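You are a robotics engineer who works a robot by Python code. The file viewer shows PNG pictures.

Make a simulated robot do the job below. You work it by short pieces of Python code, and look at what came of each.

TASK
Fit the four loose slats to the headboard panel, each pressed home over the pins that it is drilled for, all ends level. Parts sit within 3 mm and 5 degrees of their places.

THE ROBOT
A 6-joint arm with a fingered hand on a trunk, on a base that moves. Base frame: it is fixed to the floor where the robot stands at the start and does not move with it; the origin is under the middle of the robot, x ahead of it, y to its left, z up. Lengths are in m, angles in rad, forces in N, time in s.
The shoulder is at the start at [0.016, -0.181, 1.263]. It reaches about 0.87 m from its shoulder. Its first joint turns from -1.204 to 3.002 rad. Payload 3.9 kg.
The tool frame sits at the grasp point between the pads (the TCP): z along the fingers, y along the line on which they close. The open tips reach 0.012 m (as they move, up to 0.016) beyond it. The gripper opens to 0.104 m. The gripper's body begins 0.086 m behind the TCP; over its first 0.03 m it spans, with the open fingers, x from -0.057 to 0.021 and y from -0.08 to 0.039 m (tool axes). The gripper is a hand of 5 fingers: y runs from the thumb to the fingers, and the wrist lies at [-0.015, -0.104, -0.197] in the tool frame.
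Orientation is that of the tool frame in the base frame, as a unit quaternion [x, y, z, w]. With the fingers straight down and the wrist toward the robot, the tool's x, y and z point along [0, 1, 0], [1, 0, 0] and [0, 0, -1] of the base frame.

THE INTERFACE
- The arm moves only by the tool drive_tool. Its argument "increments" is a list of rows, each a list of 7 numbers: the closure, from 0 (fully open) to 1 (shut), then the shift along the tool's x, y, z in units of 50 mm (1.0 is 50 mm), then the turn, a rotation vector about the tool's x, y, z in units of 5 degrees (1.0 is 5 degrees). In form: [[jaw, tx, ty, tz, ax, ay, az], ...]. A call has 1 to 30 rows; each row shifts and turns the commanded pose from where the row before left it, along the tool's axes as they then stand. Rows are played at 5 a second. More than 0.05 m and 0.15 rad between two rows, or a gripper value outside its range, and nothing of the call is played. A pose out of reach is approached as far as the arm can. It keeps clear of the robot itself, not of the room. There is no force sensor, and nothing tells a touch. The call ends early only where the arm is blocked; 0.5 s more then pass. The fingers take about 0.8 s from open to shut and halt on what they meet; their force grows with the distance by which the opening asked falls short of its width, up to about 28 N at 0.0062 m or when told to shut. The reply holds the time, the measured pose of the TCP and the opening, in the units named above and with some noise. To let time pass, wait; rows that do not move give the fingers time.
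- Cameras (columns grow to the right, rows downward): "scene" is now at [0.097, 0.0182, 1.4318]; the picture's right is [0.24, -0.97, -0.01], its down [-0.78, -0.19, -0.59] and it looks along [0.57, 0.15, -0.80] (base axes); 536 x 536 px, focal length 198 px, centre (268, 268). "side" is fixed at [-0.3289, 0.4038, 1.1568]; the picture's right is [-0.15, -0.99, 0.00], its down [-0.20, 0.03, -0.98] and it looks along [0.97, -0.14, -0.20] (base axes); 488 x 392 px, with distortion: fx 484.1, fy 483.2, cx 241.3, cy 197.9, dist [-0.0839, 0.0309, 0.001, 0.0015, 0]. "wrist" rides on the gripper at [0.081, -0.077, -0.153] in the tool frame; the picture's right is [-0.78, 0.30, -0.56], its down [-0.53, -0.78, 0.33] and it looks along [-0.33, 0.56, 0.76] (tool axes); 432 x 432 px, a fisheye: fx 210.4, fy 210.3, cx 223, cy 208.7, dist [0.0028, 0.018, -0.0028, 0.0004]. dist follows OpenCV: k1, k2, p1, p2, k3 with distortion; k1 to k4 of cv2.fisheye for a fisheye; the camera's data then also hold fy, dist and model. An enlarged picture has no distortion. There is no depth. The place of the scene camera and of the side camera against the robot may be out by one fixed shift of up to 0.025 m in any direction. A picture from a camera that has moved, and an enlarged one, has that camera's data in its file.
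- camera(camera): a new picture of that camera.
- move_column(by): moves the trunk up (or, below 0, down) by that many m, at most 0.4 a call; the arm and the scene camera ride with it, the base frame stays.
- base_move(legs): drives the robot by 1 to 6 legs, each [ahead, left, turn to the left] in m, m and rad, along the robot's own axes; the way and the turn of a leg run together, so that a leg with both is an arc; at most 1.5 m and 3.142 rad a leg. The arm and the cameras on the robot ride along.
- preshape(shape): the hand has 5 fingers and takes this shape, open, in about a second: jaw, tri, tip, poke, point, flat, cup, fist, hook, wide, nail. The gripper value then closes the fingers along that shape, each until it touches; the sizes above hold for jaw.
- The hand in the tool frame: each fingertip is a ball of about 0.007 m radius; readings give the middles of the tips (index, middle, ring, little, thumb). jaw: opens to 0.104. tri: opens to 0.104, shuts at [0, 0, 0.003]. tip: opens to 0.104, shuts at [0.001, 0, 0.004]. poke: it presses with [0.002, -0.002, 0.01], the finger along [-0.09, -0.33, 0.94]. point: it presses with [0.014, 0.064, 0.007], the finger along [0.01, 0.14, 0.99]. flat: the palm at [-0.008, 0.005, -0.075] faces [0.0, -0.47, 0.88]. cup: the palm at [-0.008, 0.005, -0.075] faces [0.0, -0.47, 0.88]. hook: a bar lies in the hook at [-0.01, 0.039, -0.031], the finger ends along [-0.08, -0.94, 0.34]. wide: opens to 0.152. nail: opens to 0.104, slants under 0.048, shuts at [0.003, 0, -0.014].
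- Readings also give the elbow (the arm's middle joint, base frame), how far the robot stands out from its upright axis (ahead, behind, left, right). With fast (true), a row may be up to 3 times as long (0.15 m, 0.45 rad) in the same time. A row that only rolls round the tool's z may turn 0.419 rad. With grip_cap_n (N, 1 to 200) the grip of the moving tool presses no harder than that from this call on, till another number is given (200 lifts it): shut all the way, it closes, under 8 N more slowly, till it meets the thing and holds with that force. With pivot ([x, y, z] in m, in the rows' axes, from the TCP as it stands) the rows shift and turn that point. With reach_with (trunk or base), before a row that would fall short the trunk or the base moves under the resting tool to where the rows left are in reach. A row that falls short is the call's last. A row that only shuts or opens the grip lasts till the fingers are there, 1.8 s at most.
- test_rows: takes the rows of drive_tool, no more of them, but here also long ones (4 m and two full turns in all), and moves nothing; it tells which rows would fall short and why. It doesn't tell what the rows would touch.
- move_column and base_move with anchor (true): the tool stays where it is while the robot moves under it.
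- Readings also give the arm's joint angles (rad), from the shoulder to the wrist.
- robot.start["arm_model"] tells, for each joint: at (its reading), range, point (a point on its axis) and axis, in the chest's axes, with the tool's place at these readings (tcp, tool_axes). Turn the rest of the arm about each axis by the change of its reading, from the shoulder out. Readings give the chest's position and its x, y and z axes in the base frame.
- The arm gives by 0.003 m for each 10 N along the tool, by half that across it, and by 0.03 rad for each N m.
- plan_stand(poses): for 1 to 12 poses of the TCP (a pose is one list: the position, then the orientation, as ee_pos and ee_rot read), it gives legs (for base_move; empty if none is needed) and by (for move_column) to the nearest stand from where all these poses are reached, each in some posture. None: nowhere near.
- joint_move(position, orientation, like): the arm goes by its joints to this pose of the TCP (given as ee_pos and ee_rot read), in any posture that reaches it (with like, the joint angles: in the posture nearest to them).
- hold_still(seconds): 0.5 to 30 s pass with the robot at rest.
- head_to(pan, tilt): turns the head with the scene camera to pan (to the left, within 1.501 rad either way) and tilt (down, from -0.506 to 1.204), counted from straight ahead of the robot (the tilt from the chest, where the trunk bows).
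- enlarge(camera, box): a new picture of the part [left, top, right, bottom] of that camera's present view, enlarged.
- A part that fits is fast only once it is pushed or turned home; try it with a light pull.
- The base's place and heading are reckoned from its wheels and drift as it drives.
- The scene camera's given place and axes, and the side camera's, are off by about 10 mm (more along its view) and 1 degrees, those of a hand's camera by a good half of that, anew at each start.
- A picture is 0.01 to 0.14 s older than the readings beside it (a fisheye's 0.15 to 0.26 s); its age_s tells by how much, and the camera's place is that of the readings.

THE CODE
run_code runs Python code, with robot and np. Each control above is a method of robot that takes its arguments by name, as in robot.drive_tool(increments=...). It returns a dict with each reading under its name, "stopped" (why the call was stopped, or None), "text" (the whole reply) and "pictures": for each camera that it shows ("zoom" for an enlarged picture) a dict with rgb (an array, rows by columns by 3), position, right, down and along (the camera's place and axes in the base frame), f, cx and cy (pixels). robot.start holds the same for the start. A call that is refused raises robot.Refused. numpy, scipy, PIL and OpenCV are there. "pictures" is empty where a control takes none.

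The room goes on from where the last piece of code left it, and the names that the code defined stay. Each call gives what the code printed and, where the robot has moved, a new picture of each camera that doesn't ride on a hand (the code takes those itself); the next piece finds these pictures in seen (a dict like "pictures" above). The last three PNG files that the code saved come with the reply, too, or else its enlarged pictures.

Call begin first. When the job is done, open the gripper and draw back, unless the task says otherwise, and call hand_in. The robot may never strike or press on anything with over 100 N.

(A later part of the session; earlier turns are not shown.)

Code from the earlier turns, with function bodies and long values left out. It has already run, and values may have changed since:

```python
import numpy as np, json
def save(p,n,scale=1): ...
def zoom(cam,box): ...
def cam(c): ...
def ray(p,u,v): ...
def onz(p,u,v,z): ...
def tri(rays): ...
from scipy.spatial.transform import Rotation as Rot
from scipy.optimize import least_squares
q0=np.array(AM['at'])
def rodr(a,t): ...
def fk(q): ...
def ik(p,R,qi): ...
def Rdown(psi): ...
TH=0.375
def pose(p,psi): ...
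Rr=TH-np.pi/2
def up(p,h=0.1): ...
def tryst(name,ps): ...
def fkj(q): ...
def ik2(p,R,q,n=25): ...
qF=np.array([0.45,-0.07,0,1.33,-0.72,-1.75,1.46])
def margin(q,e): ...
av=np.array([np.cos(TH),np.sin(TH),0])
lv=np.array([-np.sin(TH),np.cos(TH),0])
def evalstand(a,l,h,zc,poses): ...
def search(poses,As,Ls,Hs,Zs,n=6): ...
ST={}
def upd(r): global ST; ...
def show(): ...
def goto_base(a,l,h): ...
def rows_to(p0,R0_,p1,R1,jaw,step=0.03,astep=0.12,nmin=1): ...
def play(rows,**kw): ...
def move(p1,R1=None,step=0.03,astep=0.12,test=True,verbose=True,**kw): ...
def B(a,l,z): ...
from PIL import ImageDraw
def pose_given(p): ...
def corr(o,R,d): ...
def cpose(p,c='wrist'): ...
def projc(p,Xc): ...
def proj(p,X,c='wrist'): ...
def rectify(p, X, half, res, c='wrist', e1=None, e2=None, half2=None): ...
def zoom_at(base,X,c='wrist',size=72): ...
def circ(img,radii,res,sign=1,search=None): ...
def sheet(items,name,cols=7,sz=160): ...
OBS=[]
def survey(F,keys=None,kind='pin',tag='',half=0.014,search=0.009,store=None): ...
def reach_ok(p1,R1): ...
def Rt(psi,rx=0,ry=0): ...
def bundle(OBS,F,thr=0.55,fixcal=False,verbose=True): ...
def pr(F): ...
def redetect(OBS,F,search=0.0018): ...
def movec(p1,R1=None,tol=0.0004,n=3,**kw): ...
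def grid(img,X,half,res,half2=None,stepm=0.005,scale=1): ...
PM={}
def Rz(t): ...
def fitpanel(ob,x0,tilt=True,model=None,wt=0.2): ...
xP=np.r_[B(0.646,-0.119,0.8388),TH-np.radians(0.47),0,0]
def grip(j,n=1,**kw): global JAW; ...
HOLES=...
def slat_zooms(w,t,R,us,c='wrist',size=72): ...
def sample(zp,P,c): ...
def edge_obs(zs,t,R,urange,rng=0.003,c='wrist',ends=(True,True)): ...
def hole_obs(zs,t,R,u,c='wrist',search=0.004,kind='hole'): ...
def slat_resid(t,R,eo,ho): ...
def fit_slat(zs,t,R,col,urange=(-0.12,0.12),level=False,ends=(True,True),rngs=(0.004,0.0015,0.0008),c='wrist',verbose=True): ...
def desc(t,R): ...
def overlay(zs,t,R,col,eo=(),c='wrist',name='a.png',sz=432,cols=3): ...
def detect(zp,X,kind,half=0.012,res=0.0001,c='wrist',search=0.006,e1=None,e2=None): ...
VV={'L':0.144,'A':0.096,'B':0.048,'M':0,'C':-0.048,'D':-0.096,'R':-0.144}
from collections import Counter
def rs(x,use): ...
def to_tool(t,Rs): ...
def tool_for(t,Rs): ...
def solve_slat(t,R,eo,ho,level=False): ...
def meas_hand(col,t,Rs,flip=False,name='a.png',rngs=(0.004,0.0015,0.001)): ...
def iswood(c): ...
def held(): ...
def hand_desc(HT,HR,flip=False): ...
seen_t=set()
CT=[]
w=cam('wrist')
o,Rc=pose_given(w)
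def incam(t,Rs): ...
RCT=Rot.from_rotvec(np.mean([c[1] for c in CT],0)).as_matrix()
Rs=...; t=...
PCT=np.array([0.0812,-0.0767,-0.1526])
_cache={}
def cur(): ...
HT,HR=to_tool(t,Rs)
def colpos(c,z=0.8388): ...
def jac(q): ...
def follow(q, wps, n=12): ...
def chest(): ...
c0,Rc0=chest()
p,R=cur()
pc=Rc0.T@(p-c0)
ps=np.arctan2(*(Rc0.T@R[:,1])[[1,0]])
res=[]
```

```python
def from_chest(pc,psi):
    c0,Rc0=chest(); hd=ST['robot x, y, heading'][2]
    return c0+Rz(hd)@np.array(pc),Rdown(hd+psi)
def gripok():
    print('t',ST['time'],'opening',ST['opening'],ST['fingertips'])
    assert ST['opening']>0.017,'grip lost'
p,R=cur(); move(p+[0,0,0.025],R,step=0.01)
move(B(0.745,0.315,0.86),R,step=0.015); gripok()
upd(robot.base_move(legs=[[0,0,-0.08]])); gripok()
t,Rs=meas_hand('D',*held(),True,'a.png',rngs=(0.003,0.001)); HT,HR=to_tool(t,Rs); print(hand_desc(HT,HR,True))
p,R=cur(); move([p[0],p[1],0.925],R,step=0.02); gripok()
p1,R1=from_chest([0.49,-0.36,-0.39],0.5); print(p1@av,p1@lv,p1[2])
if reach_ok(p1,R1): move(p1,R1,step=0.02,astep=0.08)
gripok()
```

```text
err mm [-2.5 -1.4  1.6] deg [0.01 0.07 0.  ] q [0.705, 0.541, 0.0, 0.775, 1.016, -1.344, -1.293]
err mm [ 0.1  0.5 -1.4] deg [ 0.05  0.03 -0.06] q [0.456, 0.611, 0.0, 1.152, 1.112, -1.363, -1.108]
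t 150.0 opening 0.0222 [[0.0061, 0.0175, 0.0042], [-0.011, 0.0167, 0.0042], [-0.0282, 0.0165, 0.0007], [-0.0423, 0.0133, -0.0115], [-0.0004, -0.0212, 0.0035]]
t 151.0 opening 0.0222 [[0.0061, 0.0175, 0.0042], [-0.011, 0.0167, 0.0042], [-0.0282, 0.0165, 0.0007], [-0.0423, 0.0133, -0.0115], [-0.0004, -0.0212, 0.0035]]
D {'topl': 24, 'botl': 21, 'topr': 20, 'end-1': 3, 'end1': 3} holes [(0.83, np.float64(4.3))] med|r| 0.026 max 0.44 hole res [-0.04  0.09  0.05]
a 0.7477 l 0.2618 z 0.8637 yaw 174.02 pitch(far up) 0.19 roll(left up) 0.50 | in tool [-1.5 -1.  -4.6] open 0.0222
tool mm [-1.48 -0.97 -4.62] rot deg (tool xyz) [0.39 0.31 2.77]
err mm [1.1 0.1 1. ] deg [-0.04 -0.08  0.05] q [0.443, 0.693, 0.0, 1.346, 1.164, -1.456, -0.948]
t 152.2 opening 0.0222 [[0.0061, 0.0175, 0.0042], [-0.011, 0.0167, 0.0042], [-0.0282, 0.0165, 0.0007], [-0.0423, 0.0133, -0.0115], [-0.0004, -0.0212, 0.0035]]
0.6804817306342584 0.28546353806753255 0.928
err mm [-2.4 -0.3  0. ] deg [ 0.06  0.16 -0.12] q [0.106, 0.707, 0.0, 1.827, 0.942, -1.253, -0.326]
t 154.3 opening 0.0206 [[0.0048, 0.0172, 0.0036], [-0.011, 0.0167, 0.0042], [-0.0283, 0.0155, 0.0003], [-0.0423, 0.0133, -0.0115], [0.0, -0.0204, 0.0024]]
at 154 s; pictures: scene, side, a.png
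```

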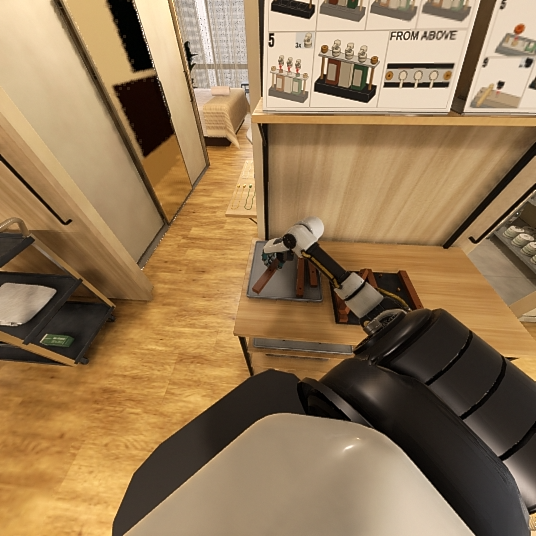

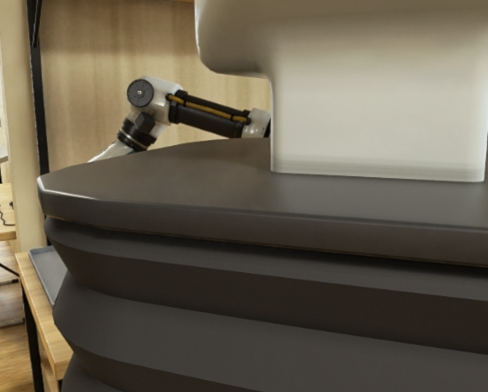

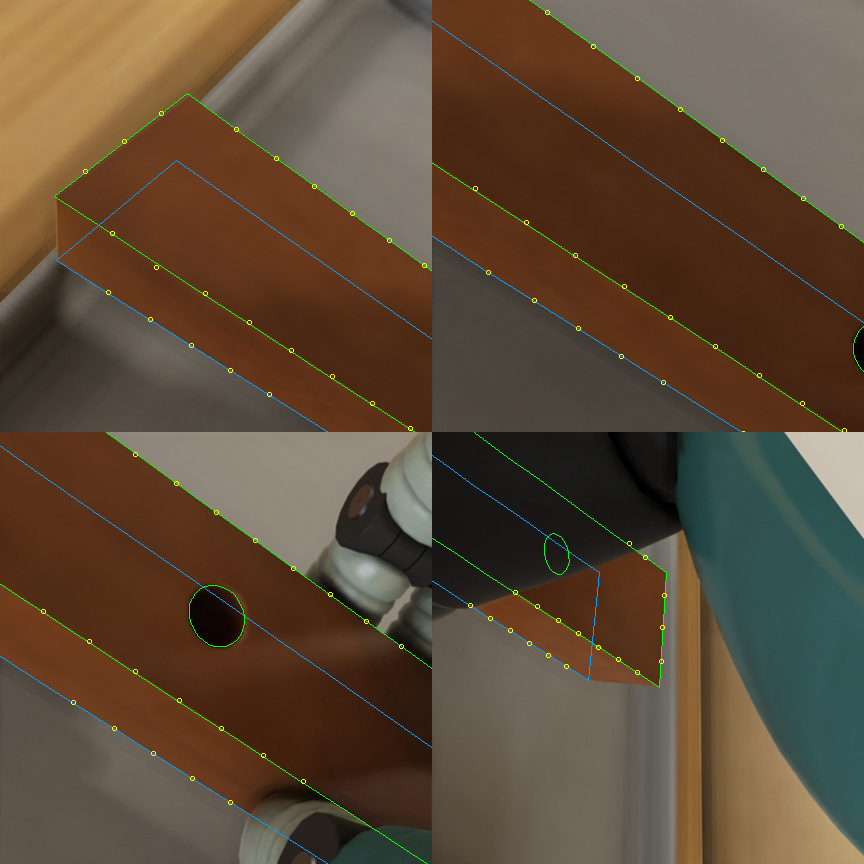

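```python
for h in (0.5,0.3,0.12):
    hd=ST['robot x, y, heading'][2]; upd(robot.base_move(legs=[[0,0,float(TH+h-hd)]])); gripok()
goto_base(0.07,0.19,0.12); gripok(); show()
upd(robot.head_to(pan=-0.55,tilt=0.85))
p1,R1=from_chest([0.50,-0.31,-0.385],0.0); print(p1@av,p1@lv,p1[2])
assert reach_ok(p1,R1); move(p1,R1,step=0.02,astep=0.08); gripok()
p1,R1=from_chest([0.51,-0.31,-0.385],-1.0)
assert reach_ok(p1,R1); move(p1,R1,step=0.02,astep=0.08); gripok()
p1,R1=tool_for(colpos('D',0.915),Rz(xP[3]))
assert reach_ok(p1,R1); move(p1,R1,step=0.02,astep=0.08); gripok()
upd(robot.hold_still(seconds=0.5))
w=cam('wrist'); save(w,'b.png',2)
def ortho_panel(w,name='a.png'):
    X=B(0.646,-0.119,0.8388)
    img,_=rectify(w,X,0.18,0.0004); im=grid(img,X,0.18,0.0004,stepm=0.02); d=ImageDraw.Draw(im)
    for k in PM:
        Y=xP[:3]+Rz(xP[3])@PM[k]; x=(X@lv+0.18-Y@lv)/0.0004; y=(X@av+0.18-Y@av)/0.0004; d.ellipse([x-8,y-8,x+8,y+8],outline=(0,255,0))
    im.save(name)
ortho_panel(w)
```

```text
t 155.6 opening 0.0206 [[0.0048, 0.0172, 0.0036], [-0.011, 0.0167, 0.0042], [-0.0271, 0.0165, 0.0016], [-0.0423, 0.0133, -0.0115], [-0.0003, -0.0213, 0.0029]]
t 156.9 opening 0.0206 [[0.0048, 0.0172, 0.0036], [-0.011, 0.0167, 0.0042], [-0.0271, 0.0165, 0.0016], [-0.0423, 0.0133, -0.0115], [-0.0003, -0.0213, 0.0029]]
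t 157.9 opening 0.0206 [[0.0048, 0.0172, 0.0036], [-0.011, 0.0167, 0.0042], [-0.0271, 0.0165, 0.0016], [-0.0423, 0.0133, -0.0115], [-0.001, -0.0206, 0.0033]]
t 159.8 opening 0.021 [[0.0048, 0.0172, 0.0036], [-0.0095, 0.0168, 0.0039], [-0.0271, 0.0165, 0.0016], [-0.0423, 0.0133, -0.0115], [0.0003, -0.0205, 0.0032]]
{'time': 159.8, 'ee_pos': [0.5712, 0.0978, 0.9282], 'ee_rot': [0.286, 0.958, 0.001, -0.001], 'opening': 0.021, 'joint angles': [0.106, 0.707, 0.0, 1.827, 0.944, -1.251, -0.326], 'robot x, y, heading': [-0.0081, 0.2015, 0.49], 'chest position': [-0.0307, 0.1818, 1.3189]}
0.5704648678393038 -0.06808740787269833 0.9329000000000001
err mm [ 0.2  1.5 -0.5] deg [ 0.17 -0.08  0.07] q [0.124, 0.353, 0.0, 1.946, 0.307, -1.398, 0.133]
t 162.6 opening 0.0209 [[0.0059, 0.0174, 0.0043], [-0.0095, 0.0168, 0.0039], [-0.0271, 0.0165, 0.0016], [-0.0423, 0.0133, -0.0115], [-0.0008, -0.0202, 0.0034]]
err mm [ 0.9 -1.8  1.6] deg [-0.22  0.1  -0.01] q [0.298, 0.0, 0.0, 1.689, -0.536, -1.595, 0.881]
t 165.6 opening 0.0209 [[0.0059, 0.0174, 0.0043], [-0.0095, 0.0168, 0.0039], [-0.0271, 0.0165, 0.0016], [-0.0423, 0.0133, -0.0115], [-0.0008, -0.0202, 0.0034]]
err mm [ 0.   0.2 -2.1] deg [0.25 0.15 0.05] q [0.665, 0.255, 0.0, 0.948, -0.449, -1.574, 1.482]
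t 168.0 opening 0.0209 [[0.0059, 0.0174, 0.0043], [-0.0095, 0.0168, 0.0039], [-0.0271, 0.0165, 0.0016], [-0.0423, 0.0133, -0.0115], [-0.0008, -0.0202, 0.0034]]
at 168 s; pictures: scene, side, b.png, a.png
```

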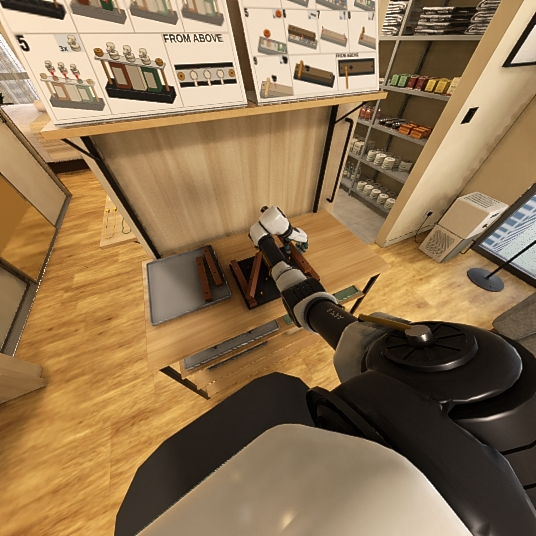

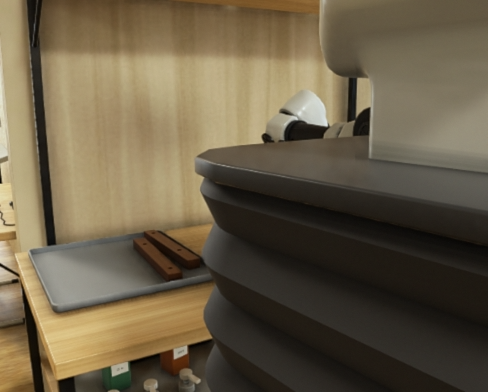

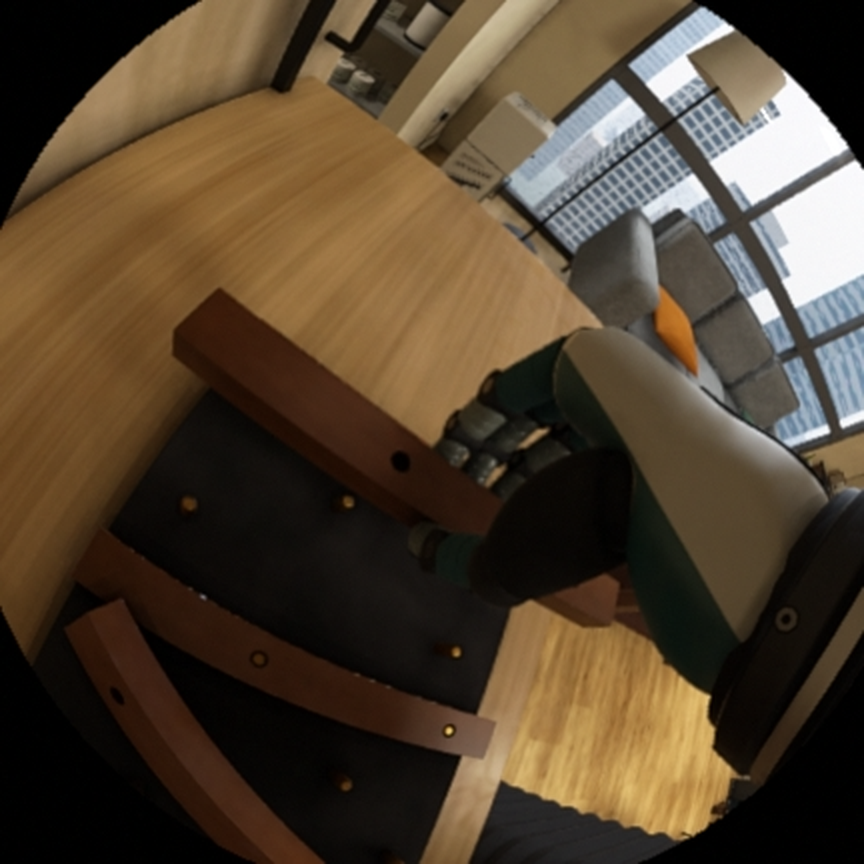

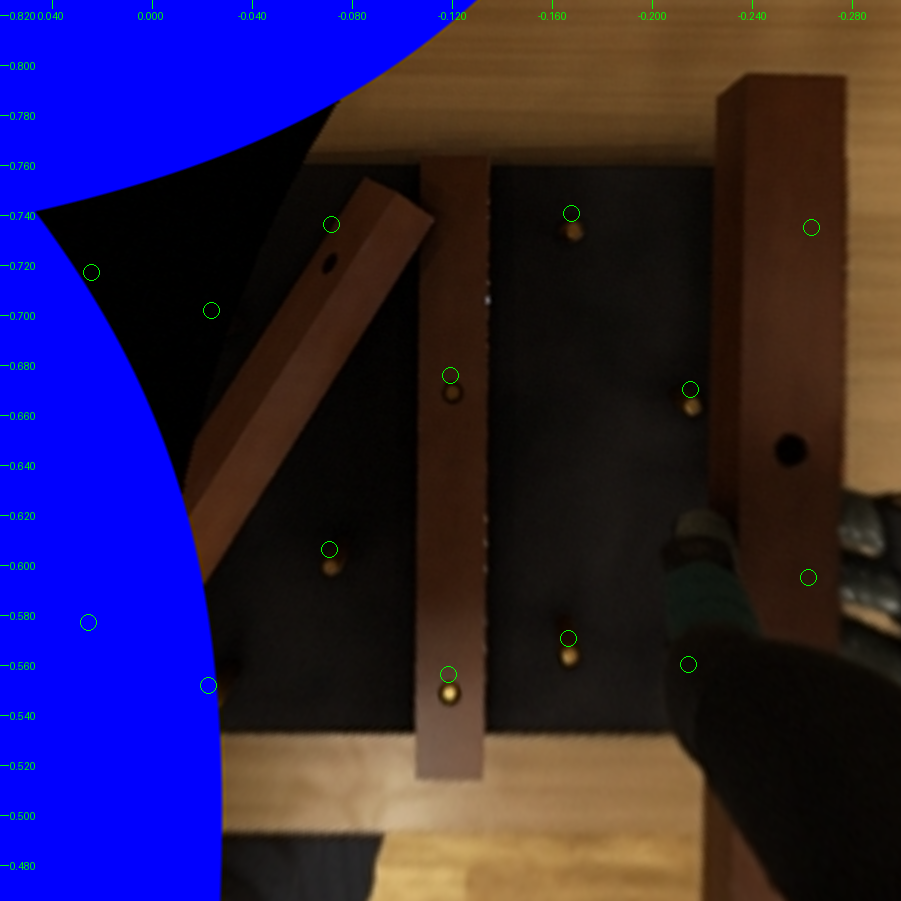

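```python
PT,PRm=xP[:3]-0.007*av-0.001*lv,Rz(xP[3])
FITTED=['L','M','R']
def locate_panel(w,keys,search=0.003,name='b.png',extra=(),tiltw=0.15):
    global PT,PRm
    zsP={}
    for k in keys:
        zp=zoom_at(w,PT+PRm@PM[k])
        if zp is not None: zsP[k]=zp
    allz=list(zsP.values())+list(extra)
    for it,sr in enumerate((search,0.0012)):
        ob=[]
        for k,zp in zsP.items():
            d=detect(zp,PT+PRm@PM[k],'pin',half=0.005+sr,search=sr); d['key']=k; ob.append(d)
        good=[d for d in ob if d['score']>0.55]
        eo=[]
        if it>0:
            for nm in FITTED:
                for d in edge_obs(allz,PT+PRm@np.array([0,VV[nm],0.00025]),PRm,(-0.12,0.12),0.0008):
                    if d['w']==1.0 and d['name'][:3]!='bot': d['Xs']=d['Xs']+np.array([0,VV[nm],0.00025]); d['name']+=nm; eo.append(d)
        ho=[]
        for d in good:
            o=cpose(d['zp'])[0]; ho.append(dict(Xs=PM[d['key']],o=o,ray=(d['Y']-o)/np.linalg.norm(d['Y']-o),w=2.0 if d['key'][0] in FITTED else 1.2))
        t0,R0_=PT.copy(),PRm.copy()
        def PR(x): return t0+x[:3],Rot.from_rotvec(x[3:]).as_matrix()@R0_
        cnt=Counter((d['name'],d['Xs'][0]>0) for d in eo)
        W=np.r_[[1/np.sqrt(cnt[(d['name'],d['Xs'][0]>0)]) for d in eo],[0.5]*(3*len(ho))]
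        def f(x):
            tt,RR=PR(x); r=slat_resid(tt,RR,eo,ho)
            if it>0: r=np.sign(r)*0.25*np.sqrt(np.log1p((r/0.25)**2))
            return np.r_[r*W,RR[:2,2]*tiltw/0.004*0.3]
        s=least_squares(f,np.zeros(6),x_scale=0.001); PT,PRm=PR(s.x)
    r=slat_resid(PT,PRm,eo,ho)
    print('panel',desc(PT,PRm),'| pins',{d['key']:round(float(np.linalg.norm(e)/h['w']),2) for d,e,h in zip(good,r[len(eo):].reshape(-1,3),ho)},'edges',len(eo),'med %.2f'%(np.median(np.abs(r[:len(eo)])) if eo else -1))
    if name: sheet([('%s %.2f'%(d['key'],d['score']),d['im']) for d in ob],name,cols=len(ob),sz=140)
def offsets(col,t,Rs):
    out=[]
    for u,k in zip(HOLES[col],'nf'):
        Hb=t+Rs@np.array([u,0,-0.020]); out.append(PRm.T@(Hb-PT)-PM[col+k])
    Rr_=PRm.T@Rs
    print('hole-pin mm (u,v,gap): near',np.round(out[0]*1000,2),'far',np.round(out[1]*1000,2),'roll %.2f'%np.degrees(np.arcsin(Rr_[2,1])))
    return np.array(out)
def look(col,keys,flip,search=0.002,rngs=(0.003,0.001)):
    global HT,HR,t,Rs
    w=cam('wrist'); s=-1 if flip else 1
    t,Rs=held()
    zs=slat_zooms(w,t,Rs,[s*u for u in (-0.105,-0.06,-0.02,0.115)])
    t,Rs,eo,ho=fit_slat(zs,t,Rs,col,rngs=rngs); overlay(zs,t,Rs,col,eo,cols=4,name='a.png',sz=340)
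    HT,HR=to_tool(t,Rs); print(ST['time'],hand_desc(HT,HR,flip),'open',ST['opening'])
    locate_panel(w,keys,search)
    return offsets(col,t,Rs)
off=look('D',['Cf','Df','Mf','Mn','Cn','Bn'],True,search=0.004)
```

```text
D {'topl': 23, 'botl': 23, 'topr': 20, 'end-1': 2, 'end1': 3} holes [(0.86, np.float64(4.3))] med|r| 0.037 max 0.99 hole res [-0.01 -0.06  0.04]
168.5 tool mm [-1.02 -0.44 -4.08] rot deg (tool xyz) [ 0.79 -0.42  3.84] open 0.0209
panel a 0.6391 l -0.1196 z 0.8387 yaw -0.41 pitch(far up) -0.21 roll(left up) 0.09 | pins {'Cf': 0.02, 'Df': 0.05, 'Mf': 0.03, 'Mn': 0.09, 'Cn': 0.09, 'Bn': 0.05} edges 30 med 0.02
hole-pin mm (u,v,gap): near [ 7.65  2.61 54.23] far [ 7.63  0.65 52.89] roll 0.50
at 168 s; pictures: a.png, b.png
```

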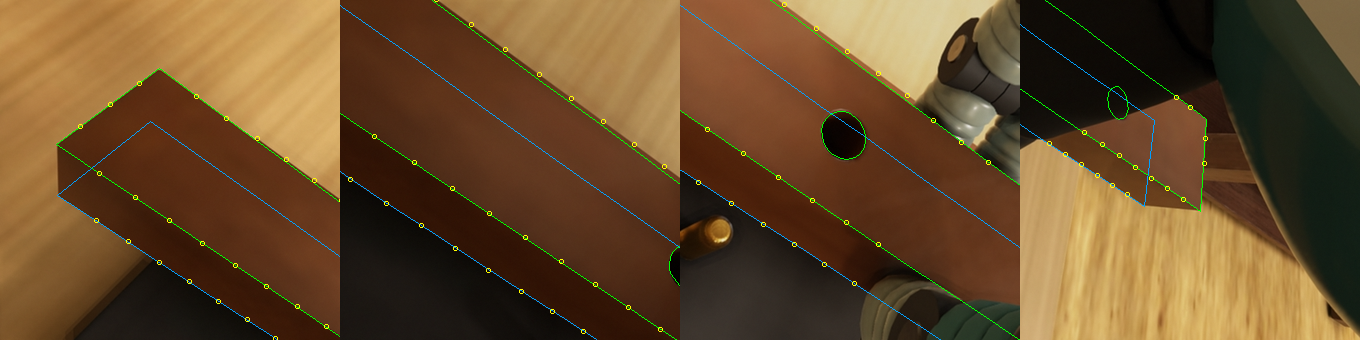

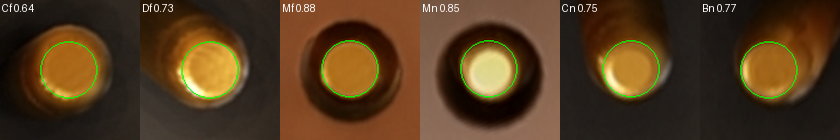

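```python
def target(col,gap):
    return PT+PRm@np.array([0,VV[col],0.020+gap]),PRm.copy()
def align(col,gap,**kw):
    p1,R1=tool_for(*target(col,gap)); move(p1,R1,**kw)
    print('  ee_pos minus camera-derived',np.round((np.array(ST['ee_pos'])-cur()[0])*1000,1))
KD=['Cf','Df','Mf','Mn','Cn']
align('D',0.022,step=0.01); upd(robot.hold_still(seconds=0.5))
off=look('D',KD,True)
align('D',0.016,step=0.01); upd(robot.hold_still(seconds=0.5))
off=look('D',KD,True)
```

```text
err mm [0.2 1.6 0.7] deg [-0.07 -0.21 -0.12] q [0.607, 0.244, 0.0, 0.935, -0.463, -1.497, 1.52]
  ee_pos minus camera-derived [ 0.1 -1.5  0.7]
D {'topl': 23, 'botl': 22, 'topr': 14, 'end-1': 3, 'end1': 3} holes [(0.86, np.float64(4.3))] med|r| 0.019 max 0.16 hole res [ 0.01 -0.03  0.02]
170.2 tool mm [-1.07 -0.45 -4.06] rot deg (tool xyz) [ 0.78 -0.43  3.81] open 0.0209
panel a 0.6400 l -0.1197 z 0.8389 yaw -0.34 pitch(far up) -0.08 roll(left up) -0.00 | pins {'Cf': 0.1, 'Mf': 0.05, 'Mn': 0.26, 'Cn': 0.02} edges 27 med 0.03
hole-pin mm (u,v,gap): near [-0.55  0.93 22.38] far [-0.56  0.42 22.38] roll 0.07
err mm [-0.6 -0.6  0. ] deg [ 0.06 -0.21  0.27] q [0.606, 0.246, 0.0, 0.918, -0.463, -1.477, 1.527]
  ee_pos minus camera-derived [ 0.3 -1.1  1. ]
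D {'topl': 24, 'botl': 22, 'topr': 13, 'end-1': 3, 'end1': 3} holes [(0.86, np.float64(4.3))] med|r| 0.020 max 0.11 hole res [ 0.01 -0.03  0.02]
171.4 tool mm [-1.07 -0.45 -4.04] rot deg (tool xyz) [ 0.81 -0.42  3.82] open 0.0209
panel a 0.6392 l -0.1201 z 0.8382 yaw -0.32 pitch(far up) -0.13 roll(left up) 0.01 | pins {'Cf': 0.06, 'Mf': 0.02, 'Mn': 0.19, 'Cn': 0.11} edges 26 med 0.02
hole-pin mm (u,v,gap): near [ 0.13 -0.23 16.16] far [ 0.13  0.25 16.76] roll 0.00
at 171 s; pictures: scene, side, a.png, b.png
```

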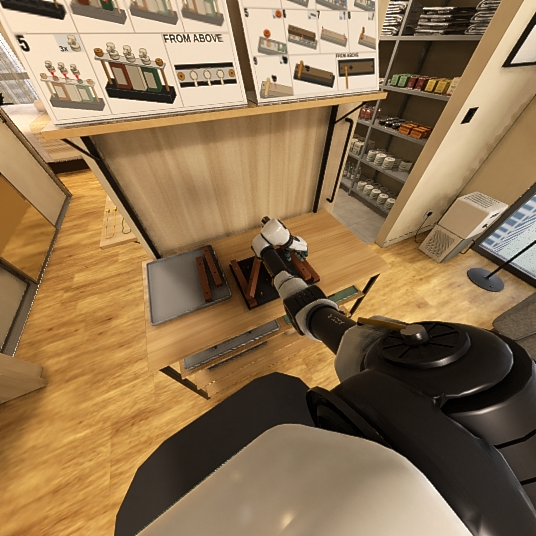

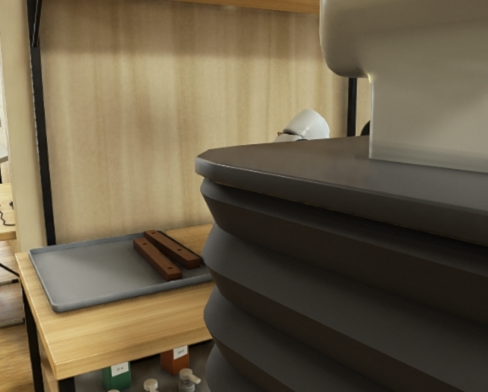

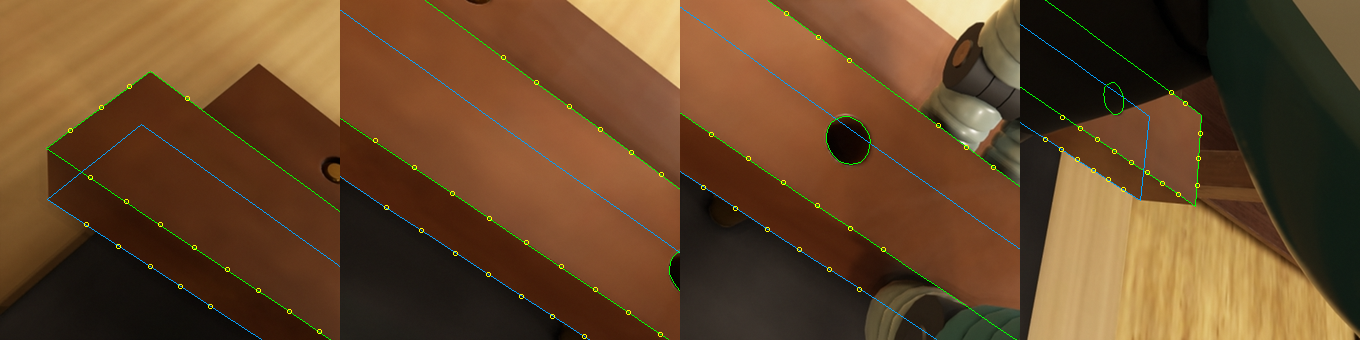

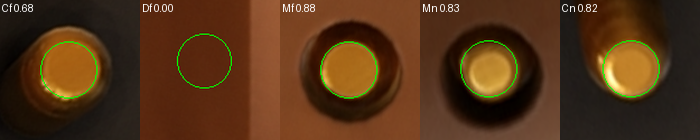

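```python
KD=['Cf','Mf','Mn','Cn']
align('D',0.0025,step=0.005); upd(robot.hold_still(seconds=0.5))
off=look('D',KD,True)
```

```text
err mm [-1.1 -2.2  2. ] deg [ 0.01  0.26 -0.31] q [0.616, 0.243, 0.0, 0.86, -0.464, -1.445, 1.548]
  ee_pos minus camera-derived [0.5 2.5 0.4]
D {'topl': 24, 'botl': 23, 'topr': 21, 'end-1': 3, 'end1': 3} holes [(0.85, np.float64(4.3))] med|r| 0.034 max 0.11 hole res [-0.   -0.04  0.03]
173.6 tool mm [-0.8  -0.61 -4.08] rot deg (tool xyz) [ 0.29 -1.26  5.94] open 0.0215
panel a 0.6385 l -0.1212 z 0.8392 yaw -0.33 pitch(far up) -0.11 roll(left up) 0.12 | pins {'Cf': 0.05, 'Mf': 0.05, 'Mn': 0.2, 'Cn': 0.05} edges 23 med 0.02
hole-pin mm (u,v,gap): near [-1.2   2.96  5.27] far [-1.31 -1.68  3.16] roll -0.58
at 174 s; pictures: scene, side, a.png, b.png
```

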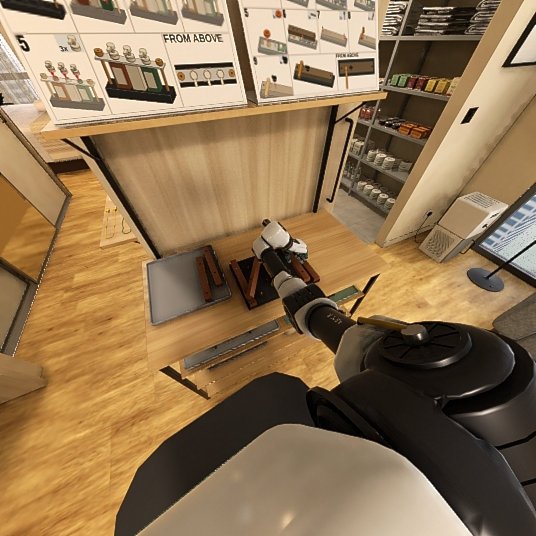

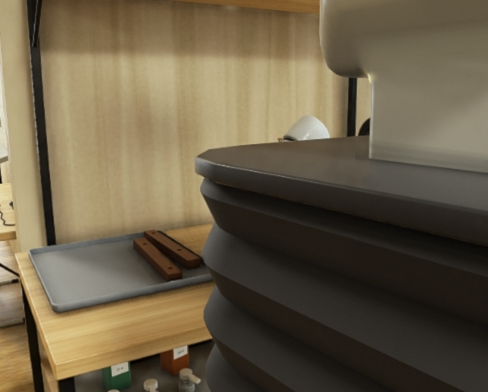

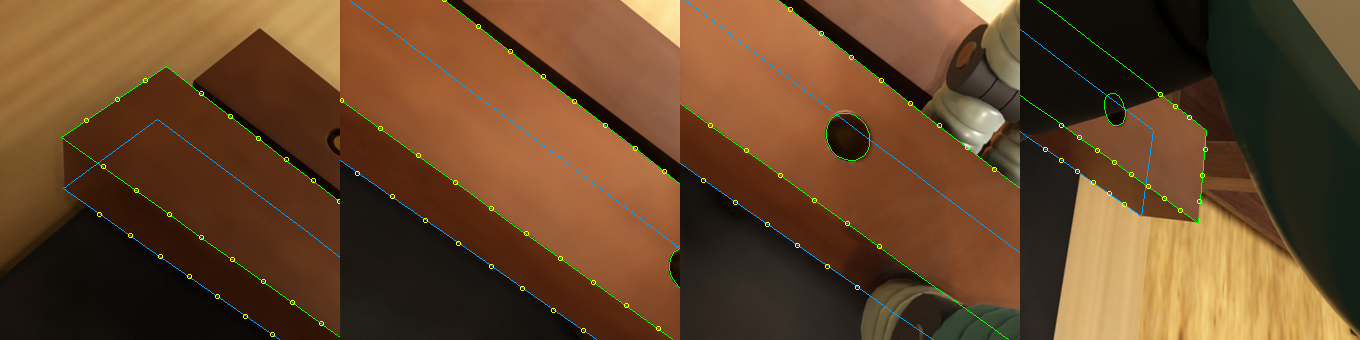

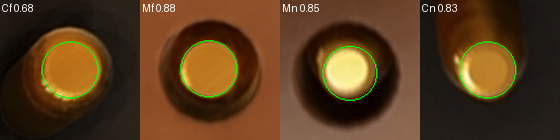

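```python
print(ST['fingertips'])
align('D',0.004,step=0.005); upd(robot.hold_still(seconds=0.5)); print(ST['fingertips'])
off=look('D',KD,True)
upd(robot.hold_still(seconds=1.5)); print(ST['fingertips'])
off=look('D',KD,True)
```

```text
[[0.0059, 0.0174, 0.0043], [-0.0116, 0.0155, 0.0046], [-0.0275, 0.0148, 0.0], [-0.0423, 0.0133, -0.0115], [0.0011, -0.02, 0.0026]]
err mm [-0.8  1.1 -0.5] deg [-0.37 -0.15  0.05] q [0.581, 0.248, 0.0, 0.92, -0.45, -1.429, 1.517]
  ee_pos minus camera-derived [0.2 1.2 1.2]
[[0.0052, 0.0172, 0.0039], [-0.0116, 0.0155, 0.0046], [-0.028, 0.0149, 0.001], [-0.0423, 0.0133, -0.0115], [0.0017, -0.0195, 0.0029]]
D {'topl': 24, 'botl': 21, 'topr': 21, 'end-1': 3, 'end1': 3} holes [(0.85, np.float64(4.3))] med|r| 0.022 max 0.21 hole res [-0.01 -0.03  0.02]
174.9 tool mm [-0.89 -0.64 -4.11] rot deg (tool xyz) [ 0.47 -1.04  5.7 ] open 0.0214
panel a 0.6391 l -0.1201 z 0.8380 yaw -0.43 pitch(far up) -0.13 roll(left up) -0.00 | pins {'Cf': 0.04, 'Mf': 0.03, 'Mn': 0.16, 'Cn': 0.12} edges 25 med 0.02
hole-pin mm (u,v,gap): near [-0.7  -0.28  4.07] far [-0.7   0.45  4.54] roll -0.09
[[0.0052, 0.0172, 0.0039], [-0.0116, 0.0155, 0.0046], [-0.0276, 0.015, 0.0], [-0.0423, 0.0133, -0.0115], [0.0013, -0.021, 0.0039]]
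D {'topl': 24, 'botl': 21, 'topr': 20, 'end-1': 3, 'end1': 3} holes [(0.85, np.float64(4.3))] med|r| 0.026 max 0.38 hole res [ 0.   -0.04  0.03]
176.4 tool mm [-1.36 -0.81 -4.14] rot deg (tool xyz) [ 0.28 -1.18  4.41] open 0.0214
panel a 0.6404 l -0.1217 z 0.8384 yaw -0.44 pitch(far up) -0.13 roll(left up) 0.04 | pins {'Cf': 0.03, 'Mf': 0.02, 'Mn': 0.2, 'Cn': 0.12} edges 26 med 0.01
hole-pin mm (u,v,gap): near [-1.04 -2.59  4.04] far [-1.09  0.56  4.12] roll -0.30
at 176 s; pictures: scene, side, a.png, b.png
```

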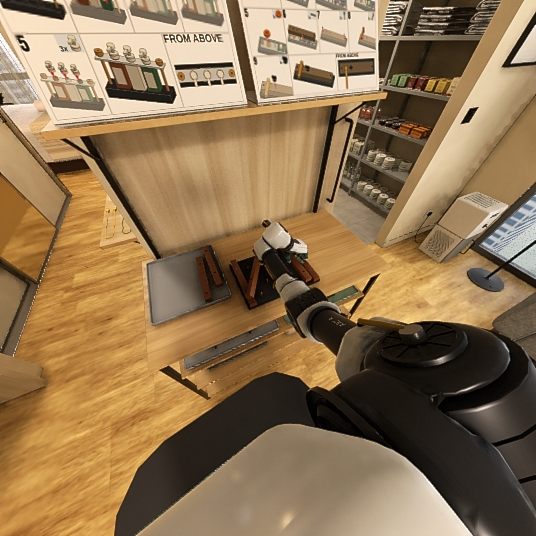

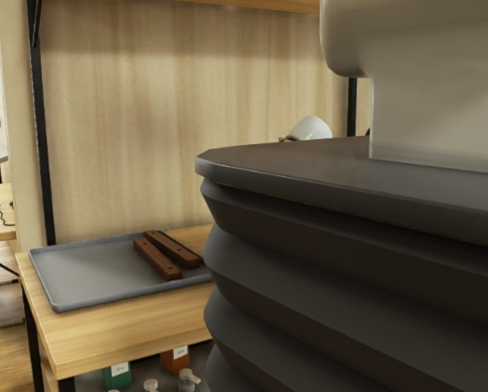

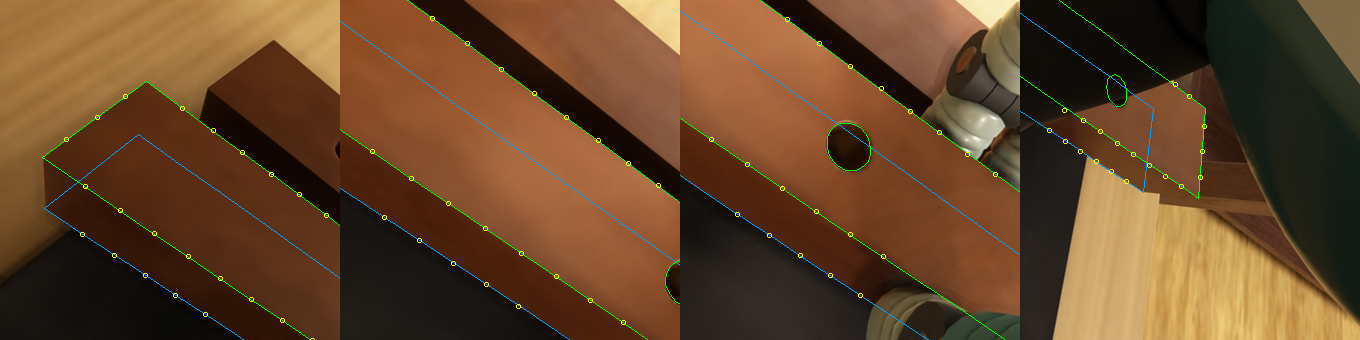

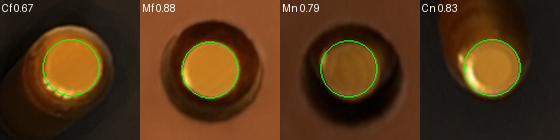

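```python
def rel(dp,step=0.003,**kw):
    p,R=cur(); return move(p+np.array(dp),R,step=step,verbose=False,**kw)
def servo(col,keys,flip,gap=0.002,tol=0.0008,n=5):
    for i in range(n):
        align(col,gap,step=0.004,verbose=False)
        off=look(col,keys,flip)
        if np.linalg.norm(off[:,:2],axis=1).max()<tol: return True,off
    return False,off
ok,off=servo('D',KD,True)
if ok:
    rel([0,0,-(off[:,2].mean()+0.006)]); off=look('D',KD,True); print(ST['fingertips'])
```

```text
ee_pos minus camera-derived [ 0.7 -0.4 -0.2]
D {'topl': 24, 'botl': 21, 'topr': 20, 'end-1': 3, 'end1': 3} holes [(0.85, np.float64(4.3))] med|r| 0.016 max 0.32 hole res [ 0.01 -0.04  0.03]
177.0 tool mm [-1.38 -0.83 -4.16] rot deg (tool xyz) [ 0.31 -1.21  4.35] open 0.0214
panel a 0.6400 l -0.1217 z 0.8389 yaw -0.44 pitch(far up) -0.00 roll(left up) 0.00 | pins {} edges 1 med 0.00
hole-pin mm (u,v,gap): near [0.02 2.51 2.74] far [0.02 2.83 2.81] roll 0.22
  ee_pos minus camera-derived [-1.2 -1.   1. ]
D {'topl': 23, 'botl': 21, 'topr': 20, 'end-1': 3, 'end1': 3} holes [(0.85, np.float64(4.3))] med|r| 0.019 max 0.15 hole res [ 0.   -0.04  0.03]
177.7 tool mm [-1.38 -0.85 -4.17] rot deg (tool xyz) [ 0.3  -1.18  4.34] open 0.0214
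panel a 0.6411 l -0.1202 z 0.8386 yaw -0.34 pitch(far up) -0.01 roll(left up) 0.06 | pins {'Cf': 0.06, 'Mf': 0.03, 'Mn': 0.29, 'Cn': 0.01} edges 24 med 0.04
hole-pin mm (u,v,gap): near [ 0.54 -2.64  1.04] far [ 0.54 -2.33  1.33] roll 0.11
  ee_pos minus camera-derived [-0.6 -0.4  0.8]
D {'topl': 25, 'botl': 21, 'topr': 20, 'end-1': 3, 'end1': 3} holes [(0.85, np.float64(4.3))] med|r| 0.018 max 0.40 hole res [ 0.   -0.04  0.03]
178.3 tool mm [-1.37 -0.85 -4.17] rot deg (tool xyz) [ 0.3  -1.22  4.35] open 0.0214
panel a 0.6398 l -0.1192 z 0.8396 yaw -0.41 pitch(far up) -0.00 roll(left up) 0.11 | pins {'Cf': 0.05, 'Mf': 0.03, 'Mn': 0.25, 'Cn': 0.01} edges 24 med 0.04
hole-pin mm (u,v,gap): near [ 0.24 -0.9   0.89] far [ 0.23 -1.47  0.63] roll -0.31
  ee_pos minus camera-derived [-0.7  1.2 -0. ]
D {'topl': 25, 'botl': 21, 'topr': 20, 'end-1': 3, 'end1': 3} holes [(0.85, np.float64(4.3))] med|r| 0.021 max 0.43 hole res [ 0.02 -0.06  0.03]
178.8 tool mm [-1.37 -0.81 -4.17] rot deg (tool xyz) [ 0.34 -1.2   4.33] open 0.0214
panel a 0.6393 l -0.1205 z 0.8389 yaw -0.20 pitch(far up) -0.03 roll(left up) 0.09 | pins {'Cf': 0.07, 'Mf': 0.03, 'Mn': 0.23, 'Cn': 0.12} edges 26 med 0.02
hole-pin mm (u,v,gap): near [0.18 1.41 2.14] far [0.18 1.34 2.27] roll 0.19
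  ee_pos minus camera-derived [ 0.1  0.5 -1.3]
D {'topl': 24, 'botl': 21, 'topr': 20, 'end-1': 3, 'end1': 3} holes [(0.85, np.float64(4.3))] med|r| 0.019 max 0.49 hole res [ 0.01 -0.06  0.04]
179.3 tool mm [-1.38 -0.81 -4.16] rot deg (tool xyz) [ 0.32 -1.21  4.33] open 0.0214
panel a 0.6397 l -0.1229 z 0.8399 yaw -0.44 pitch(far up) -0.15 roll(left up) -0.17 | pins {'Cf': 0.01, 'Mf': 0.02, 'Mn': 0.17, 'Cn': 0.1} edges 26 med 0.02
hole-pin mm (u,v,gap): near [-0.15  0.75  2.63] far [-0.15  1.2   2.8 ] roll 0.37
at 179 s; pictures: scene, side, a.png, b.png
```

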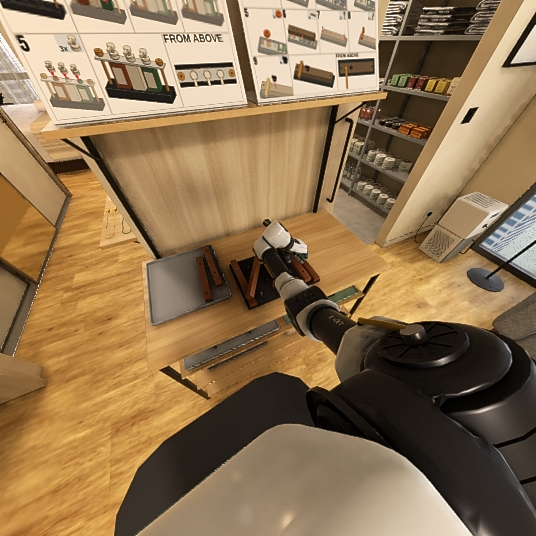

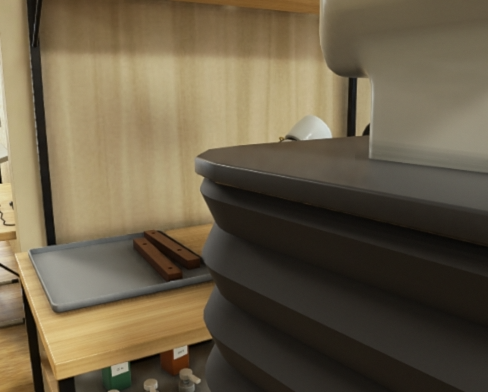

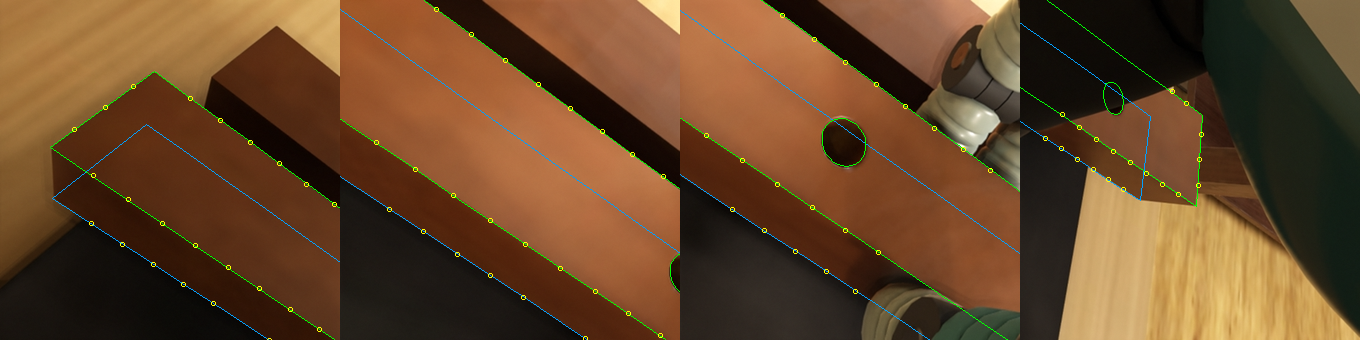

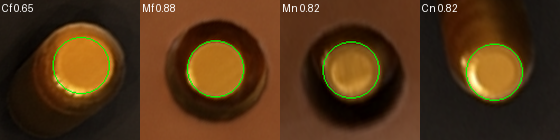

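```python
import io,contextlib
def look2(col,keys,flip,wait=0.5,quiet=True):
    if wait: upd(robot.hold_still(seconds=wait))
    buf=io.StringIO()
    with contextlib.redirect_stdout(buf): off=look(col,keys,flip,search=0.0045)
    L_=buf.getvalue().strip().split('\n')
    npins=L_[2].count("':")
    if not quiet or npins<3: print('\n'.join(L_[:3]))
    else: print(L_[1],'| pins',npins)
    print('   ',L_[3]); assert npins>=3
    return off
def correct(col,off,gap,gain=1.0,pitch=True):
    # off: hole-minus-pin in the panel frame; shift and yaw (and pitch if large) about the middle of the holes
    u=np.array(HOLES[col]); m=off.mean(0); dyaw=-(off[1,1]-off[0,1])/(u[1]-u[0]); dp=(off[1,2]-off[0,2])/(u[1]-u[0])
    if abs(dyaw)<0.002: dyaw=0
    if abs(dp)<0.008 or not pitch: dp=0
    ts,Rs_=held(); c=ts+Rs_@np.array([u.mean(),0,-0.02])
    Q=Rot.from_rotvec(gain*(PRm[:,2]*dyaw+PRm[:,1]*dp)).as_matrix()
    d=PRm@np.array([-gain*m[0],-gain*m[1],gap-m[2]])
    p,R=cur(); print('    cmd mm',np.round(PRm.T@d*1000,2),'yaw %.2f pitch %.2f'%(np.degrees(gain*dyaw),np.degrees(gain*dp)))
    move(c+d+Q@(p-c),Q@R,step=0.004,verbose=False)
off=look2('D',KD,True)
for i in range(4):
    if np.linalg.norm(off[:,:2],axis=1).max()<0.0007: print('aligned'); break
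    correct('D',off,0.002,0.9); off=look2('D',KD,True)
```

```text
179.8 tool mm [-1.38 -0.81 -4.17] rot deg (tool xyz) [ 0.32 -1.2   4.32] open 0.0214 | pins 4
    hole-pin mm (u,v,gap): near [-0.42 -0.62  3.17] far [-0.43 -0.17  3.31] roll 0.34
    cmd mm [ 0.38  0.35 -1.24] yaw -0.21 pitch 0.00
180.8 tool mm [-1.37 -0.81 -4.19] rot deg (tool xyz) [ 0.39 -1.22  4.33] open 0.0211 | pins 4
    hole-pin mm (u,v,gap): near [0.11 0.86 2.34] far [0.1  0.25 1.8 ] roll -0.13
    cmd mm [-0.09 -0.5  -0.07] yaw 0.29 pitch 0.00
182.0 tool mm [-1.58 -0.67 -4.06] rot deg (tool xyz) [ 0.58 -0.35  3.55] open 0.0207 | pins 4
    hole-pin mm (u,v,gap): near [-0.4  -1.78  0.28] far [-0.42  0.1   1.29] roll 0.13
    cmd mm [0.37 0.76 1.22] yaw -0.88 pitch 0.47
183.0 tool mm [-1.41 -0.48 -3.91] rot deg (tool xyz) [ 0.68 -0.68  3.95] open 0.02 | pins 4
    hole-pin mm (u,v,gap): near [0.22 0.6  2.3 ] far [ 0.22 -0.22  2.52] roll 0.21
aligned
at 183 s; pictures: scene, side, a.png, b.png
```

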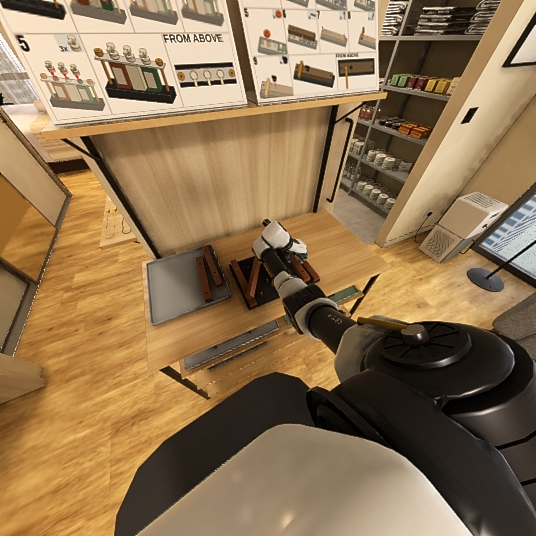

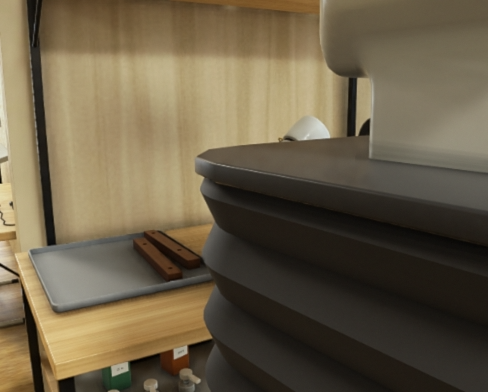

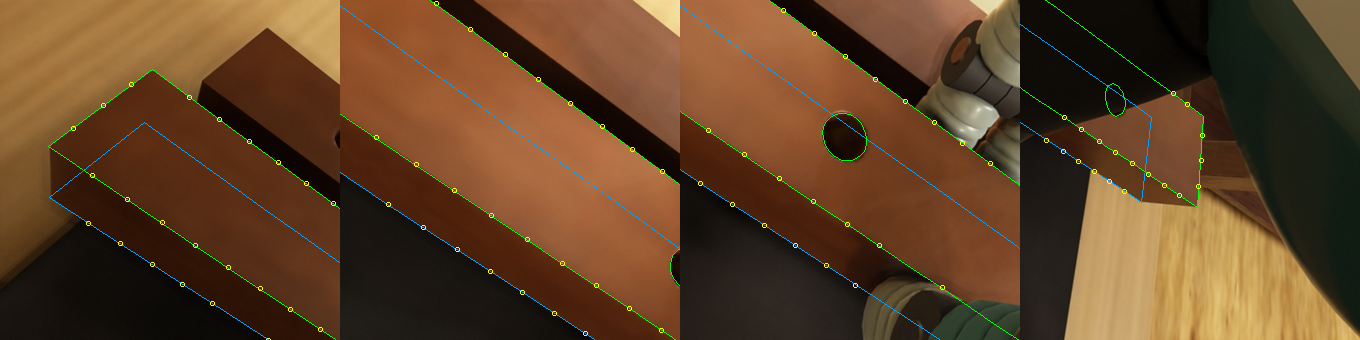

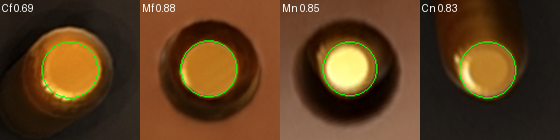

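```python
rel([0,0,-0.0075],step=0.002)
off=look2('D',KD,True,quiet=False)
```

```text
D {'topl': 24, 'botl': 22, 'topr': 20, 'end-1': 3, 'end1': 3} holes [(0.84, np.float64(4.3))] med|r| 0.021 max 0.12 hole res [ 0.   -0.04  0.02]
184.6 tool mm [-1.04 -0.38 -3.76] rot deg (tool xyz) [ 1.09 -2.23  3.95] open 0.0201
panel a 0.6389 l -0.1205 z 0.8386 yaw -0.32 pitch(far up) 0.04 roll(left up) 0.27 | pins {'Cf': 0.06, 'Mf': 0.04, 'Mn': 0.14, 'Cn': 0.01} edges 22 med 0.03
    hole-pin mm (u,v,gap): near [ 0.37  0.61 -3.38] far [ 0.33 -0.16 -6.21] roll 0.47
at 185 s; pictures: scene, side, a.png, b.png
```

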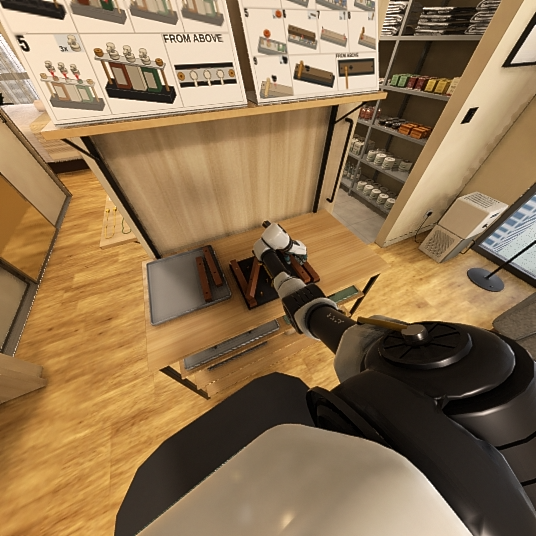

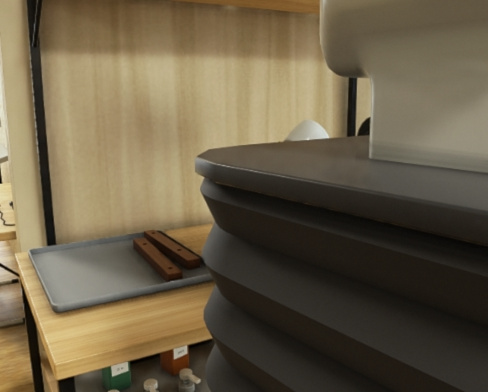

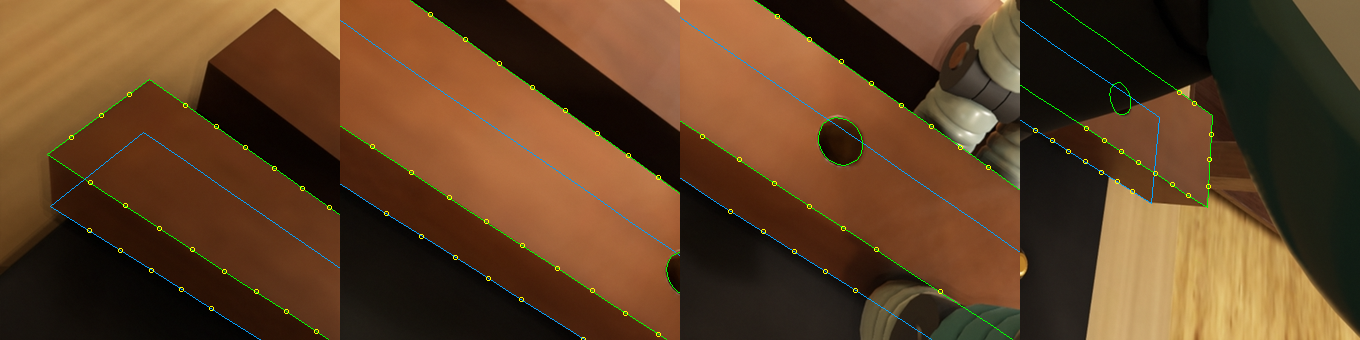

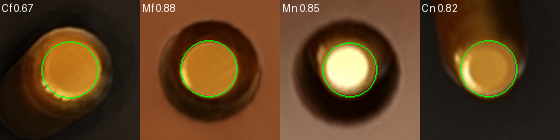

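```python
correct('D',off,-0.008,gain=0.7); off=look2('D',KD,True)
```

```text
cmd mm [-0.24 -0.16 -3.2 ] yaw 0.28 pitch -1.03
185.7 tool mm [-1.11 -0.44 -3.76] rot deg (tool xyz) [ 0.97 -1.95  3.77] open 0.0201 | pins 4
    hole-pin mm (u,v,gap): near [ 0.12  0.6  -7.63] far [ 0.12  0.24 -7.83] roll 0.64
at 186 s; pictures: scene, side, a.png, b.png
```

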